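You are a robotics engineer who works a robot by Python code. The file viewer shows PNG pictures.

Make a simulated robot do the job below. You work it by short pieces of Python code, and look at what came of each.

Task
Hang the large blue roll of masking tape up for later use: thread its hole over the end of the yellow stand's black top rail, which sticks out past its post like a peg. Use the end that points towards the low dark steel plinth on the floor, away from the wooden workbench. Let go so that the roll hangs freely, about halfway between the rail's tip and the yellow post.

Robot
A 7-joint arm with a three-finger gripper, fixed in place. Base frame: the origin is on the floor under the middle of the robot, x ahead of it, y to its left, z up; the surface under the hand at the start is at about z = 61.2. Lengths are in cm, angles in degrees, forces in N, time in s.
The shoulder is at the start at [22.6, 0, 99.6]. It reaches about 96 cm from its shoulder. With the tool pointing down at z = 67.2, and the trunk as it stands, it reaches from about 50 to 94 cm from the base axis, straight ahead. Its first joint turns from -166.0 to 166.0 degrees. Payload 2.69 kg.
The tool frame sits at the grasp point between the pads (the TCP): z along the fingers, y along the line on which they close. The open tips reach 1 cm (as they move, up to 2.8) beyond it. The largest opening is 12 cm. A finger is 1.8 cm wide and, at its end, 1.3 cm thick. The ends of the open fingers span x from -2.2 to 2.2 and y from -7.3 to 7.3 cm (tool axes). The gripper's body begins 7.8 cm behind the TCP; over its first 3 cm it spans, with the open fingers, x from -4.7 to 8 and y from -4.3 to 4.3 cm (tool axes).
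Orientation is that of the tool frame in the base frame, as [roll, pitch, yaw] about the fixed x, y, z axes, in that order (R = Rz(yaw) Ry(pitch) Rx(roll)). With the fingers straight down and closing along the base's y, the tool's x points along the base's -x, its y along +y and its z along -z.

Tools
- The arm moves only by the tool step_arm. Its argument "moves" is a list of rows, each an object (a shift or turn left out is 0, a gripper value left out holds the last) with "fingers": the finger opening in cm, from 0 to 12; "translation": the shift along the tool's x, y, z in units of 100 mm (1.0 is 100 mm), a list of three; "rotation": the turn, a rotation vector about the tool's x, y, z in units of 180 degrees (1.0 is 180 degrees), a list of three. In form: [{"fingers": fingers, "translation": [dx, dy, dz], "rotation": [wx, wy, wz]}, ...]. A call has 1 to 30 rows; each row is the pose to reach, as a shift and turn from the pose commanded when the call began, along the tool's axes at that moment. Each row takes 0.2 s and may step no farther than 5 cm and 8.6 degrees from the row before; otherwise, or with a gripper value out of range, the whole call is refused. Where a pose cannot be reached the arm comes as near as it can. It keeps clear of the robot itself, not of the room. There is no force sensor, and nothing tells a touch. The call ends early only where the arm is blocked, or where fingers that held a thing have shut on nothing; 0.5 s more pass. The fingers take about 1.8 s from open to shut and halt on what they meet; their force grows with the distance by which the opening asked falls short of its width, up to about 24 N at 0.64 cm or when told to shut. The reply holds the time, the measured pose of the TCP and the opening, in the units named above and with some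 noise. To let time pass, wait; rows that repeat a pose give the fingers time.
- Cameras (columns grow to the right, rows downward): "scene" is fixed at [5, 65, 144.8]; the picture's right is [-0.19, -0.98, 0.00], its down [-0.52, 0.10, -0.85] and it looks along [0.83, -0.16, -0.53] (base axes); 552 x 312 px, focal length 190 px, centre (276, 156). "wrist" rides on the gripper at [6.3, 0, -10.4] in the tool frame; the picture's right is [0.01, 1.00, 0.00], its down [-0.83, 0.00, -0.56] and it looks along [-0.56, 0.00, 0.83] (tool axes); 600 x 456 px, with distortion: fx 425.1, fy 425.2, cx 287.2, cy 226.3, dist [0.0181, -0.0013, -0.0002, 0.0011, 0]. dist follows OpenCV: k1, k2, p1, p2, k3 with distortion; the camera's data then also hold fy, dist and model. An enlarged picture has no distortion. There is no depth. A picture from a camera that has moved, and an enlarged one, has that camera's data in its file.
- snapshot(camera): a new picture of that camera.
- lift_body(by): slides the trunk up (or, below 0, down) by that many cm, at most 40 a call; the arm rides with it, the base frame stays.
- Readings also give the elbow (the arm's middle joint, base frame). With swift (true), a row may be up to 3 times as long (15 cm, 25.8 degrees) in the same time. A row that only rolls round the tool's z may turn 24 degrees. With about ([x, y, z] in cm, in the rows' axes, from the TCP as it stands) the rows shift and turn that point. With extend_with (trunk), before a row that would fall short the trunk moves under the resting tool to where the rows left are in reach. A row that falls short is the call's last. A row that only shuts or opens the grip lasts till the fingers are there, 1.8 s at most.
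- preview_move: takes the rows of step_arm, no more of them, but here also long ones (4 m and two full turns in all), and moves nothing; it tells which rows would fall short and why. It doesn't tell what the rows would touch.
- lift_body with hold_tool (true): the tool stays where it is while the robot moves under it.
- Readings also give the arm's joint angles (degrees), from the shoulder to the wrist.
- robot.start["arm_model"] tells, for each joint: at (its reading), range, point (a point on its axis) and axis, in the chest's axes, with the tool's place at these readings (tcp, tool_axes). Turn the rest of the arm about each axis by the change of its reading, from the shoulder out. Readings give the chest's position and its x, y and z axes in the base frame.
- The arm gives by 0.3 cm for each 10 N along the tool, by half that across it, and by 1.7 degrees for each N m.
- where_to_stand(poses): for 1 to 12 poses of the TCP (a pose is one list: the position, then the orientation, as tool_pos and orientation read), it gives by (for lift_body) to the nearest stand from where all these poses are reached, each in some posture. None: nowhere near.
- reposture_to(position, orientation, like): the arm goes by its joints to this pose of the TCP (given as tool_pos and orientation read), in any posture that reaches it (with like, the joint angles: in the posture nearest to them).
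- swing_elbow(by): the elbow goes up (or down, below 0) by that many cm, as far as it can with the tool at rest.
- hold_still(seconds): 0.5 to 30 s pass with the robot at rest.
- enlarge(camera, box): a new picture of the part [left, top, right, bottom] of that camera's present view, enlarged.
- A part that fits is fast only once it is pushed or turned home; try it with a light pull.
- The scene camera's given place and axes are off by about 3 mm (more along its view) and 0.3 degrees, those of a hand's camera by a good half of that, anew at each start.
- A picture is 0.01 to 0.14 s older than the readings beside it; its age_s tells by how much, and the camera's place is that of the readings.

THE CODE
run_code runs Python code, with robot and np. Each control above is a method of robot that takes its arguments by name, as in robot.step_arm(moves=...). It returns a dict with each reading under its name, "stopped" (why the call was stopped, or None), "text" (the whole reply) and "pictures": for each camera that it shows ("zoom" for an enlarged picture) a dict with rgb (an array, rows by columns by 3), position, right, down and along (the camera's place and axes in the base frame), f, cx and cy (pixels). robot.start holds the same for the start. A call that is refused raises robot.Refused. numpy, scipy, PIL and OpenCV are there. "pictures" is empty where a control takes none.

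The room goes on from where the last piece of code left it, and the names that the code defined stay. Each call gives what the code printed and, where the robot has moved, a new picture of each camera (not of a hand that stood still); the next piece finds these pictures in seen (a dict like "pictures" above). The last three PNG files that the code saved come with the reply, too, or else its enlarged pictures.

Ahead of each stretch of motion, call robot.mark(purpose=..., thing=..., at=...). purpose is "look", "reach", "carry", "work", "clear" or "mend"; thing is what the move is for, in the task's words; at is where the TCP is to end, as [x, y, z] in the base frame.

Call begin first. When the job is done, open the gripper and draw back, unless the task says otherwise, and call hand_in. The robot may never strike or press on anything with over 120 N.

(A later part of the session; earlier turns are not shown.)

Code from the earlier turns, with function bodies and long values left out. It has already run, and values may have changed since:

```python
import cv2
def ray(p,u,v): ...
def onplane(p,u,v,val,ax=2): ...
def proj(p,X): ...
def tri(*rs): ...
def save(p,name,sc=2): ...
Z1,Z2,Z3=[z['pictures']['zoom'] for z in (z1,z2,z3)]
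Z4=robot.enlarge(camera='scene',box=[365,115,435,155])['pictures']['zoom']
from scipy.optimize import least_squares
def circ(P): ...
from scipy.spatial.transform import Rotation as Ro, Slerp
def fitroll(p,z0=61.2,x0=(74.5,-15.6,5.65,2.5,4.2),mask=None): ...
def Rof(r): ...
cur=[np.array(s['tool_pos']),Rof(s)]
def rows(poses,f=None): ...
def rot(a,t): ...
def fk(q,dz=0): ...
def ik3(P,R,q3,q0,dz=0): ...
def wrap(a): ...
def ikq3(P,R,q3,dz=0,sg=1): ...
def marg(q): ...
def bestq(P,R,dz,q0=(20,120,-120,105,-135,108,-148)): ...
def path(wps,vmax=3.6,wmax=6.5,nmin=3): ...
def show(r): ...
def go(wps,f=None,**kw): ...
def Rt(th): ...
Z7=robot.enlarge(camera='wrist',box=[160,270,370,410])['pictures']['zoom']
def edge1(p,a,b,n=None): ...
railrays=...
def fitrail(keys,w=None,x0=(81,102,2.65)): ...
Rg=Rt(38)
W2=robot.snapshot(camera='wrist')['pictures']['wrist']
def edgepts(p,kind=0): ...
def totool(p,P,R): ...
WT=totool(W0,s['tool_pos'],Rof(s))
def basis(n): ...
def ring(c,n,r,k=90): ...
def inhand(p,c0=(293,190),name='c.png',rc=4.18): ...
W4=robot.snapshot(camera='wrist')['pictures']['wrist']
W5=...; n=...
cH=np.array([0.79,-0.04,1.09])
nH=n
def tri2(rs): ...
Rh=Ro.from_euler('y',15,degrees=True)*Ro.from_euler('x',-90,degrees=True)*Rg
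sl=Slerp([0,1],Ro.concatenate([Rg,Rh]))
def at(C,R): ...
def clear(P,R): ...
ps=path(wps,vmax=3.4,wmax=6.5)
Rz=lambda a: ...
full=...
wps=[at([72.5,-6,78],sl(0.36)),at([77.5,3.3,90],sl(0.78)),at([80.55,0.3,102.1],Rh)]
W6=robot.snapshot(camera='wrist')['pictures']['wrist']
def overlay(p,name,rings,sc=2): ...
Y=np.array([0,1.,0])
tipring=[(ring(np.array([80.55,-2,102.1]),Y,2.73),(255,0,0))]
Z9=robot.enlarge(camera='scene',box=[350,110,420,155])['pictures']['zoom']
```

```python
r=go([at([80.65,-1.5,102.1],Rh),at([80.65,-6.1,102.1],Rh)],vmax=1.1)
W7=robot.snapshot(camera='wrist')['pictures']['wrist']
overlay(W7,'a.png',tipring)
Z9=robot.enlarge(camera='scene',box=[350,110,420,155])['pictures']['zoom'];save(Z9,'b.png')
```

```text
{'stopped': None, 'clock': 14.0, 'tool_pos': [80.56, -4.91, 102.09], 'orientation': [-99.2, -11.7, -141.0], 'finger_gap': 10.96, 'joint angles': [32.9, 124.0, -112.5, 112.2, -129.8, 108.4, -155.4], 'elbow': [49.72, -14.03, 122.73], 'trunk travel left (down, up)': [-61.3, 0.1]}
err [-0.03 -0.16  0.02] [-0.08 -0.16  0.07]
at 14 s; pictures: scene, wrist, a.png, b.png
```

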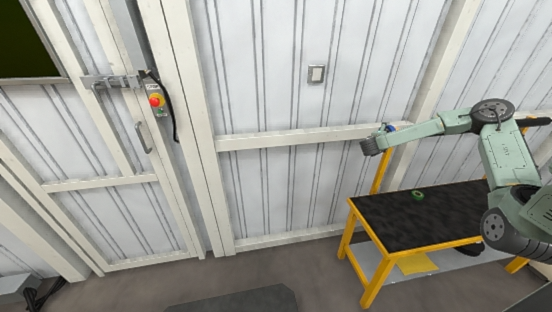

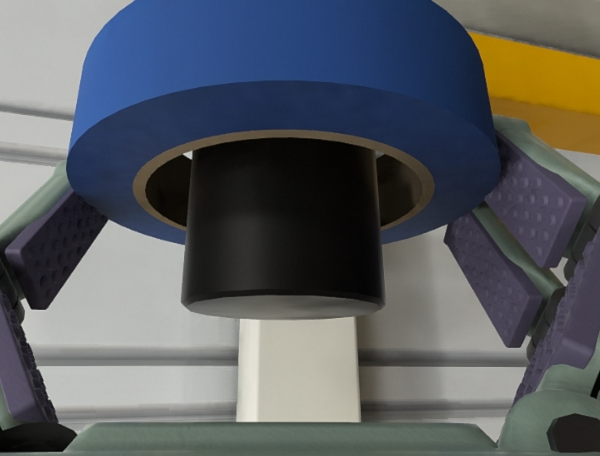

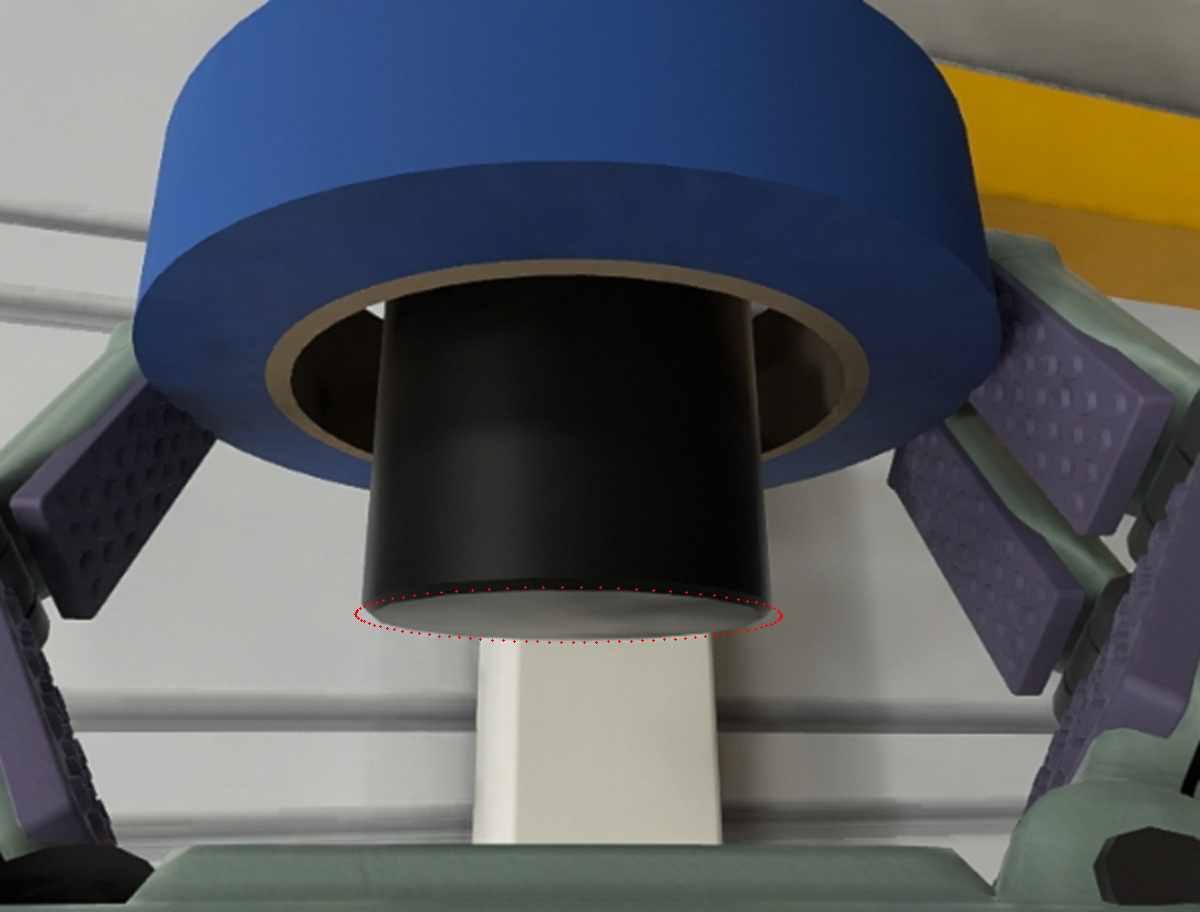

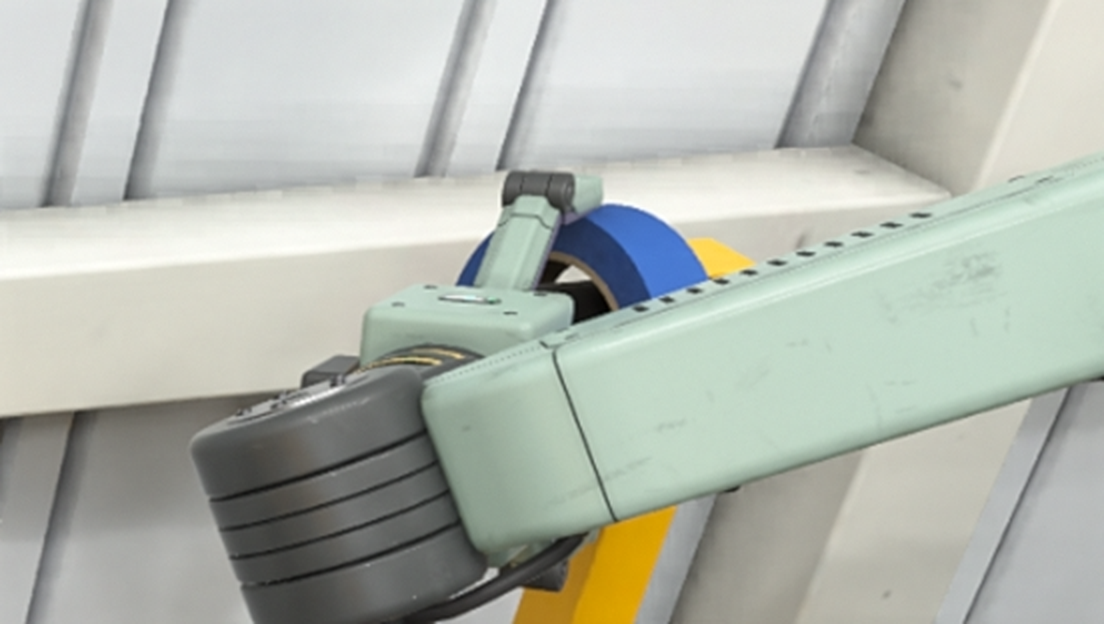

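```python
ws=[robot.snapshot(camera='wrist')['pictures']['wrist'] for _ in range(4)];print([w['position'] for w in ws],W7['position'],cur[0]+cur[1].apply(WT['position']))
def toworld(p,P,R):
    q=dict(p);q['position']=R.apply(p['position'])+P
    for k in('right','down','along'):q[k]=R.apply(p[k])
    return q
Wc=toworld(WT,*cur)
px=[edge1(W7,(175,v),(192,v)) for v in (255,270,285,295)]+[edge1(W7,(376,v),(393,v)) for v in (255,270,285,295)];print(np.array(px).T)
railrays['W7']=[ray(Wc,*p) for p in px]
print(fitrail(['W1','W7']))
for rr in (2.7,2.75,2.8):
    f=least_squares(lambda q:[abs((np.array([q[0],0,q[1]])-o)@(np.cross(d,Y)/np.linalg.norm(np.cross(d,Y))))-rr for o,d in railrays['W7']],[81,102]);print(rr,f.x)
for x in (80.5,81,81.3):print(x,'tip',onplane(Wc,283,308,x,0),'post edge',onplane(Wc,550,105,x,0),onplane(Wc,550,47,x,0))
```

```text
[array([ 69.57,  -0.6 , 104.96]), array([ 69.57,  -0.6 , 104.96]), array([ 69.57,  -0.6 , 104.96]), array([ 69.57,  -0.6 , 104.96])] [ 69.57  -0.6  104.96] [ 69.6   -0.44 104.98]
[[183.75 182.64 181.54 180.73 381.63 383.14 384.25 384.45]
 [255.   270.   285.   295.   255.   270.   285.   295.  ]]
(array([ 81.08, 102.  ,   2.77]), array([-0.06, -0.04, -0.02,  0.02,  0.03,  0.05,  0.05,  0.04,  0.02, -0.01, -0.02, -0.05, -0.01, -0.01, -0.01, -0.01, -0.  ,  0.01,  0.01, -0.  ]))
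2.7 [ 80.82 102.06]
2.75 [ 81.02 102.01]
2.8 [ 81.23 101.96]
80.5 tip [ 80.5   -1.91 102.14] post edge [80.5  -9.9  91.73] [ 80.5  -12.72  91.09]
81 tip [ 81.    -1.97 102.01] post edge [ 81.   -10.34  91.12] [ 81.   -13.28  90.45]
81.3 tip [ 81.3   -2.01 101.93] post edge [ 81.3  -10.6   90.76] [ 81.3  -13.62  90.07]
at 14 s; pictures: none, as the robot has not moved
```

```python
r=go([at([81.03,-6.15,100.96],Rh)],vmax=1.1)
if r and not r['stopped']:
    W8=robot.snapshot(camera='wrist')['pictures']['wrist'];save(W8,'a.png')
    robot.mark(purpose='clear',thing='large blue roll of masking tape',at=at([73,5,99],Rz(27)*Rh)[0].round(1).tolist())
    r=robot.step_arm(moves=[{'fingers':12}]);show(r)
    W9=robot.snapshot(camera='wrist')['pictures']['wrist'];save(W9,'b.png')
    save(robot.enlarge(camera='scene',box=[350,110,420,155])['pictures']['zoom'],'c.png')
```

```text
{'stopped': None, 'clock': 15.1, 'tool_pos': [80.9, -4.86, 100.94], 'orientation': [-99.2, -11.7, -141.0], 'finger_gap': 10.96, 'joint angles': [31.9, 122.8, -114.0, 111.4, -130.7, 108.3, -154.7], 'elbow': [50.74, -13.7, 121.93], 'trunk travel left (down, up)': [-61.3, 0.1]}
err [-0.07 -0.06  0.01] [-0.08 -0.16  0.07]
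{'stopped': None, 'clock': 15.6, 'tool_pos': [80.9, -4.86, 100.95], 'orientation': [-99.2, -11.6, -141.0], 'finger_gap': 11.99, 'joint angles': [31.9, 122.8, -114.0, 111.4, -130.7, 108.3, -154.7], 'elbow': [50.74, -13.7, 121.93], 'trunk travel left (down, up)': [-61.3, 0.1]}
at 16 s; pictures: scene, wrist, a.png, b.png, c.png
```

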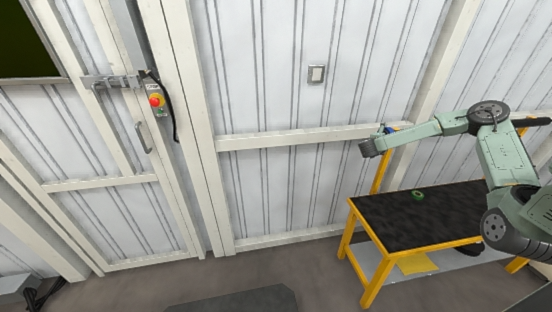

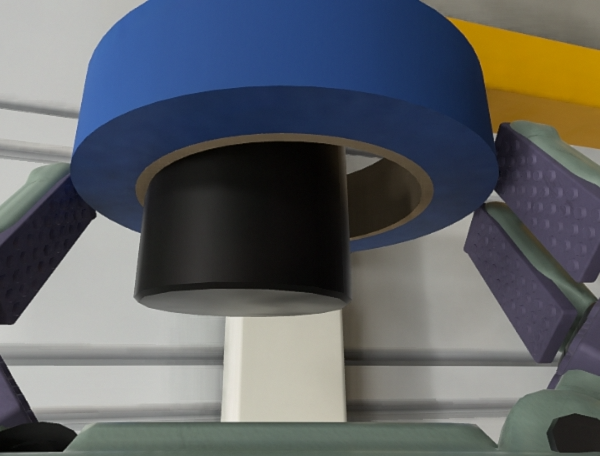

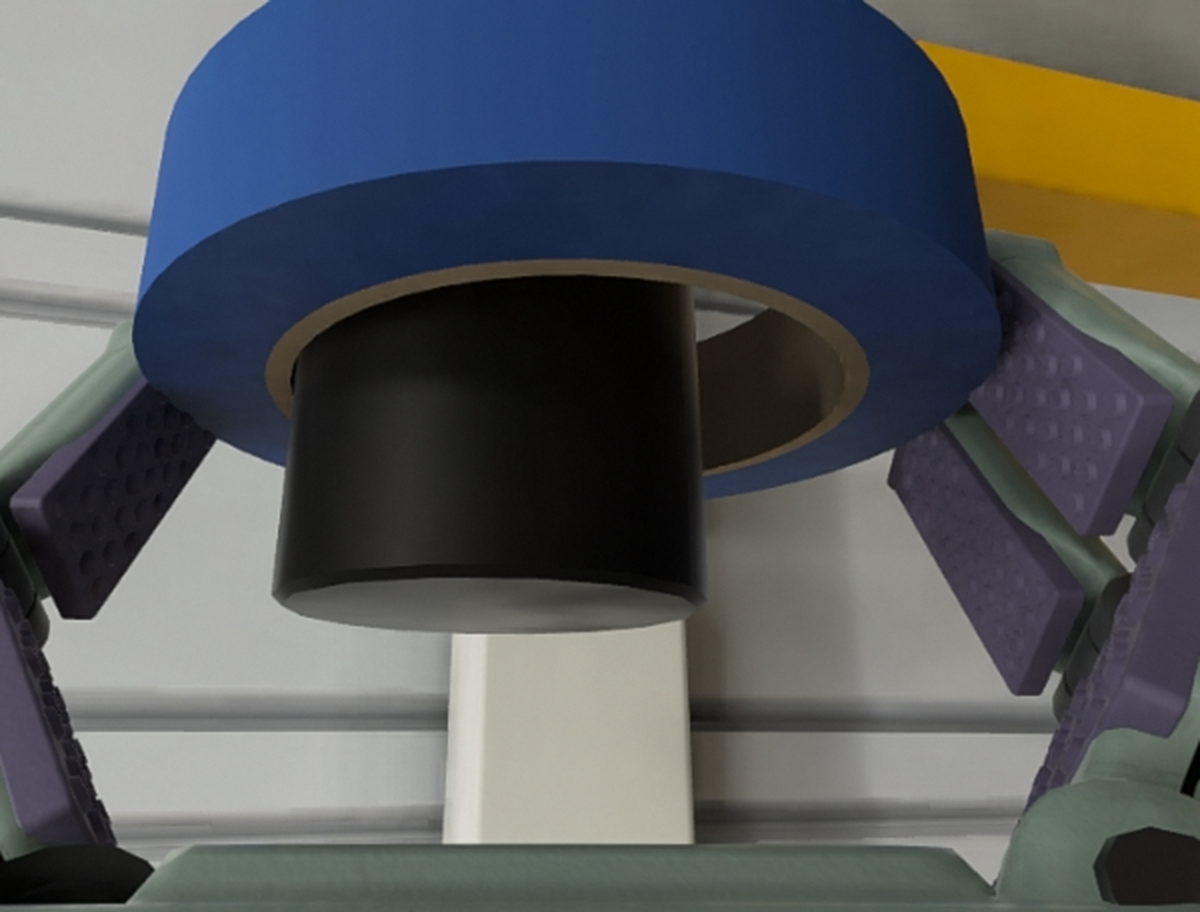

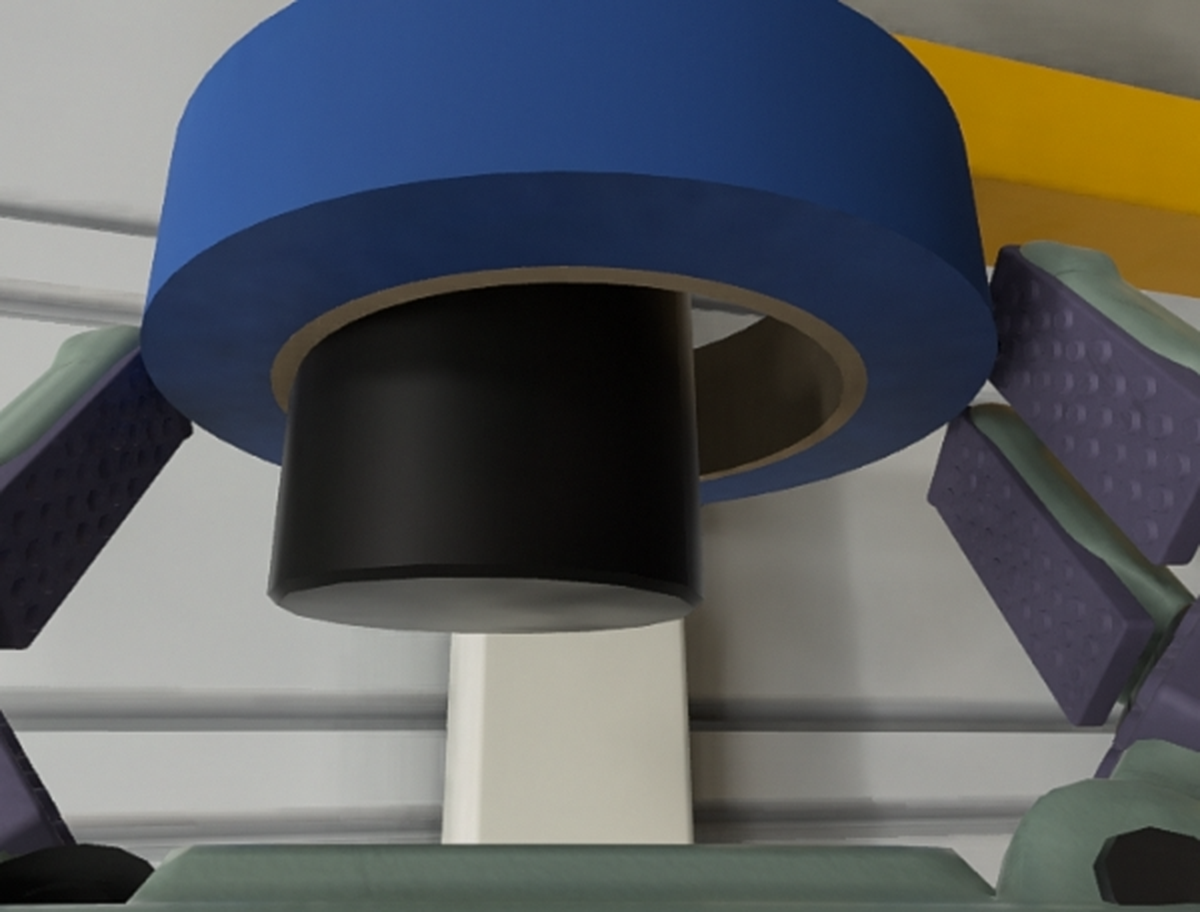

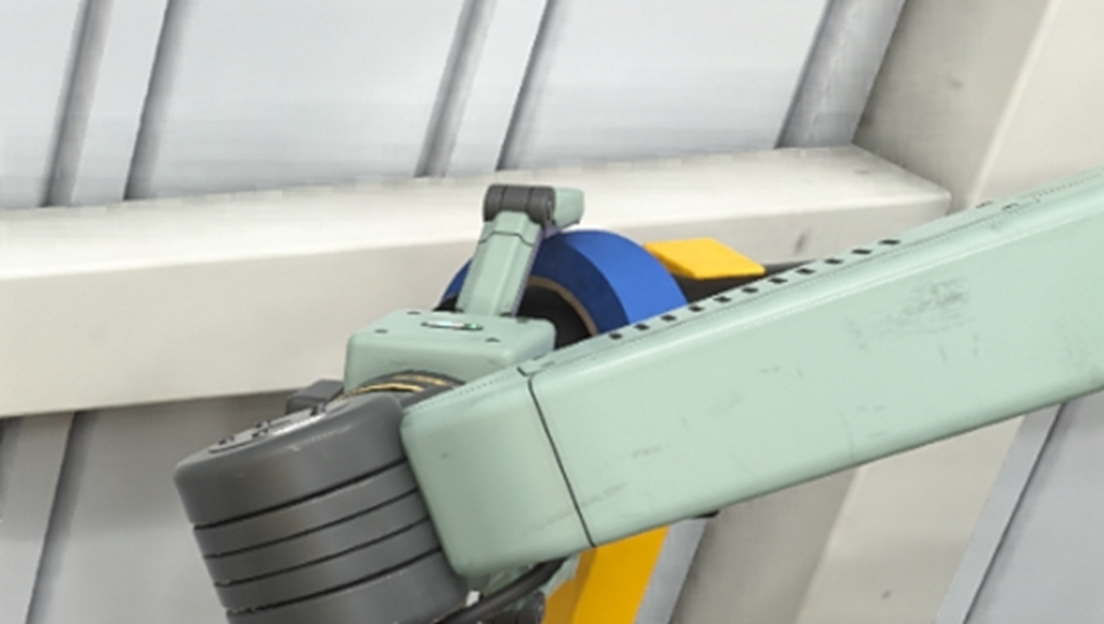

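```python
p1=cur[0]+Rh.apply([-0.4,0,-5.0])
r=go([(p1,Rh),at([73,4.5,99.5],Rz(26)*Rh)],f=12,vmax=2.0,wmax=5.5)
if r:
    WA=robot.snapshot(camera='wrist')['pictures']['wrist'];save(WA,'a.png')
    ZA=robot.enlarge(camera='scene',box=[350,110,420,155])['pictures']['zoom']
    overlay(ZA,'b.png',[(ring(np.array([81.05,y,100.96]),Y,5.6),(0,255,0)) for y in(-4.95,-7.45)])
    save(robot.enlarge(camera='scene',box=[365,175,435,220])['pictures']['zoom'],'c.png',1)
```

```text
{'stopped': None, 'clock': 18.1, 'tool_pos': [72.42, 5.52, 99.38], 'orientation': [-99.4, -11.8, -115.2], 'finger_gap': 11.99, 'joint angles': [33.7, 123.9, -106.6, 136.3, -139.3, 108.4, -150.6], 'elbow': [49.87, -14.23, 122.92], 'trunk travel left (down, up)': [-61.3, 0.1]}
err [ 0.06 -0.16 -0.09] [-0.02  0.04 -0.17]
at 18 s; pictures: scene, wrist, a.png, b.png, c.png
```

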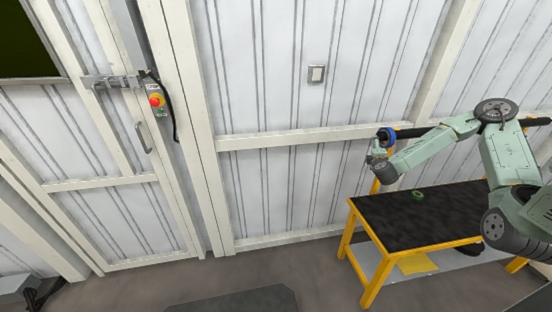

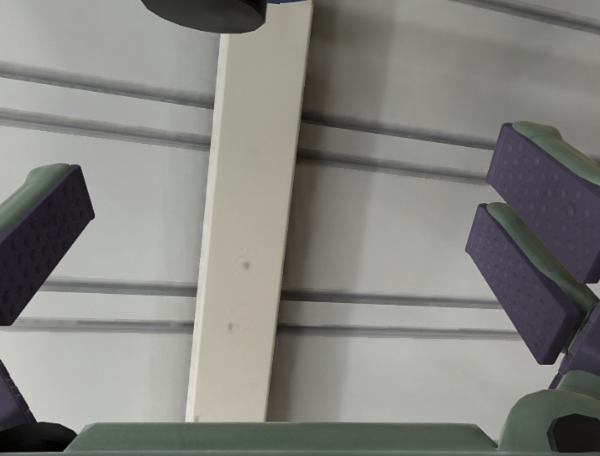

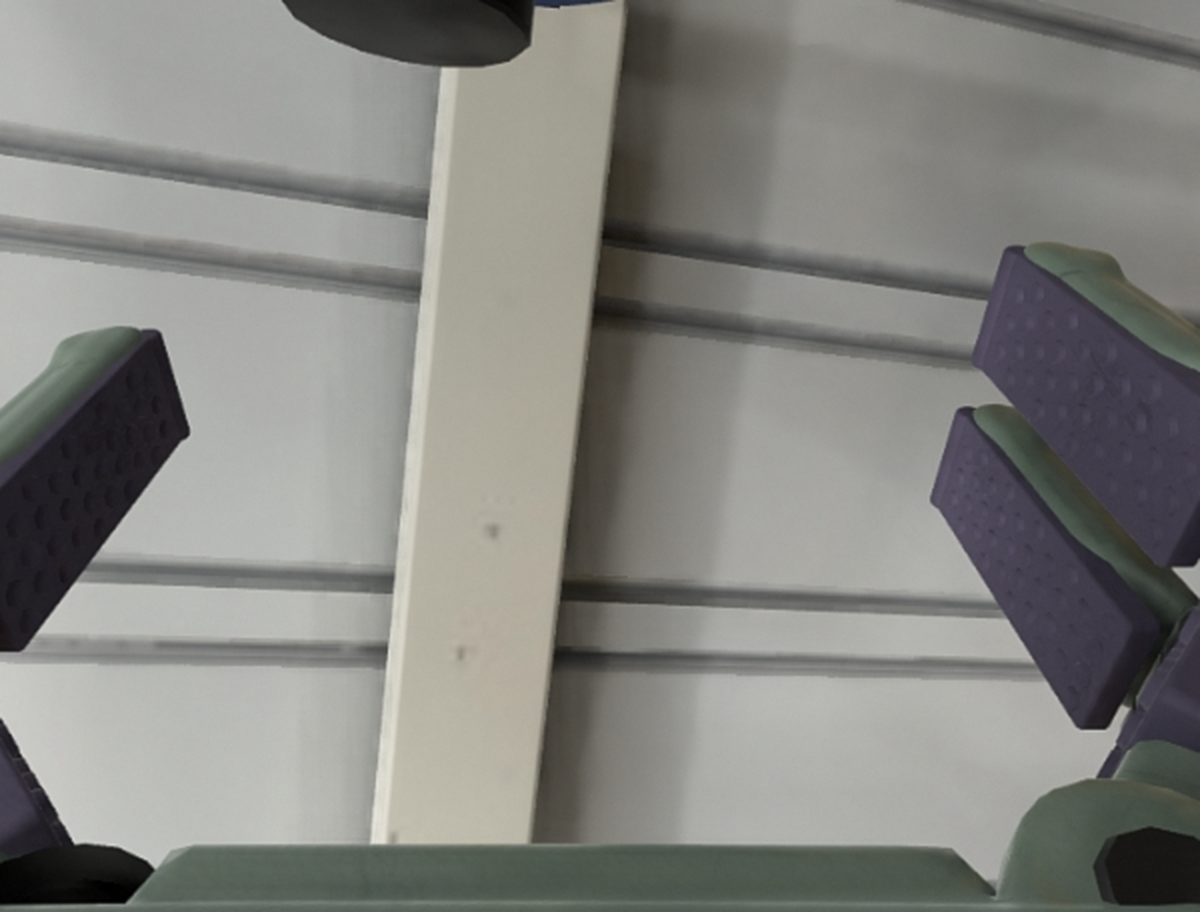

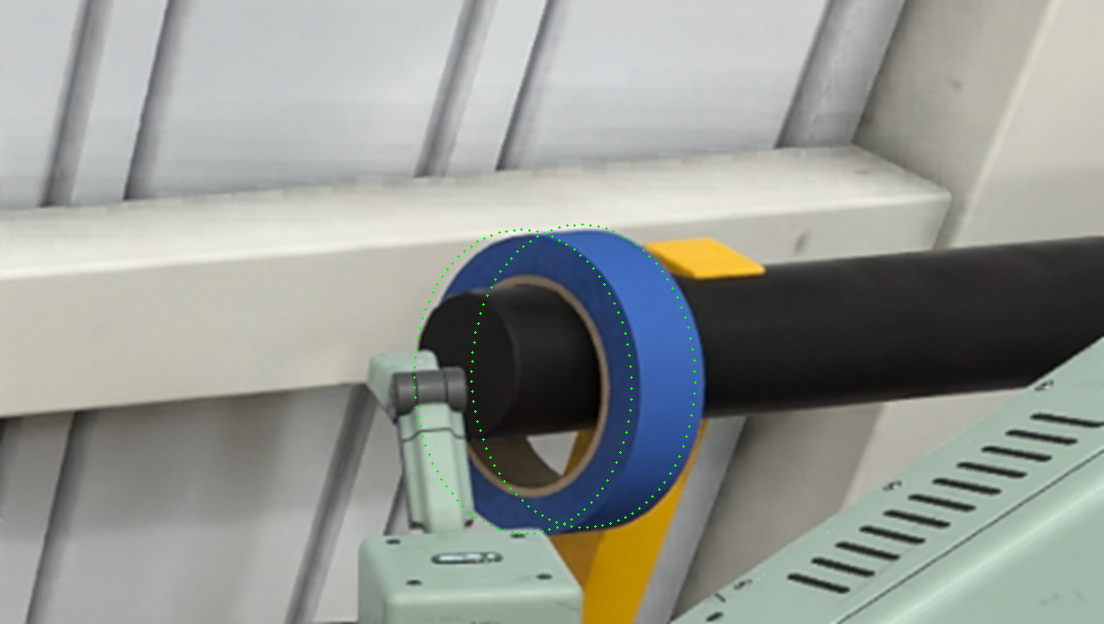

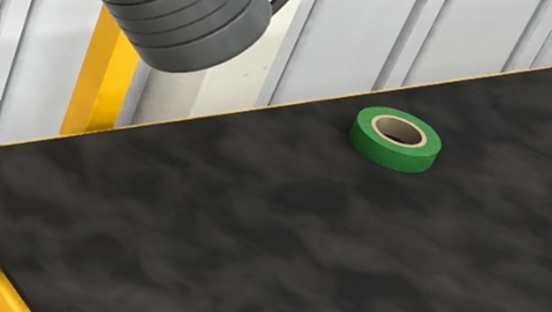

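Request:
hand_in()

```text
Handed in.
```

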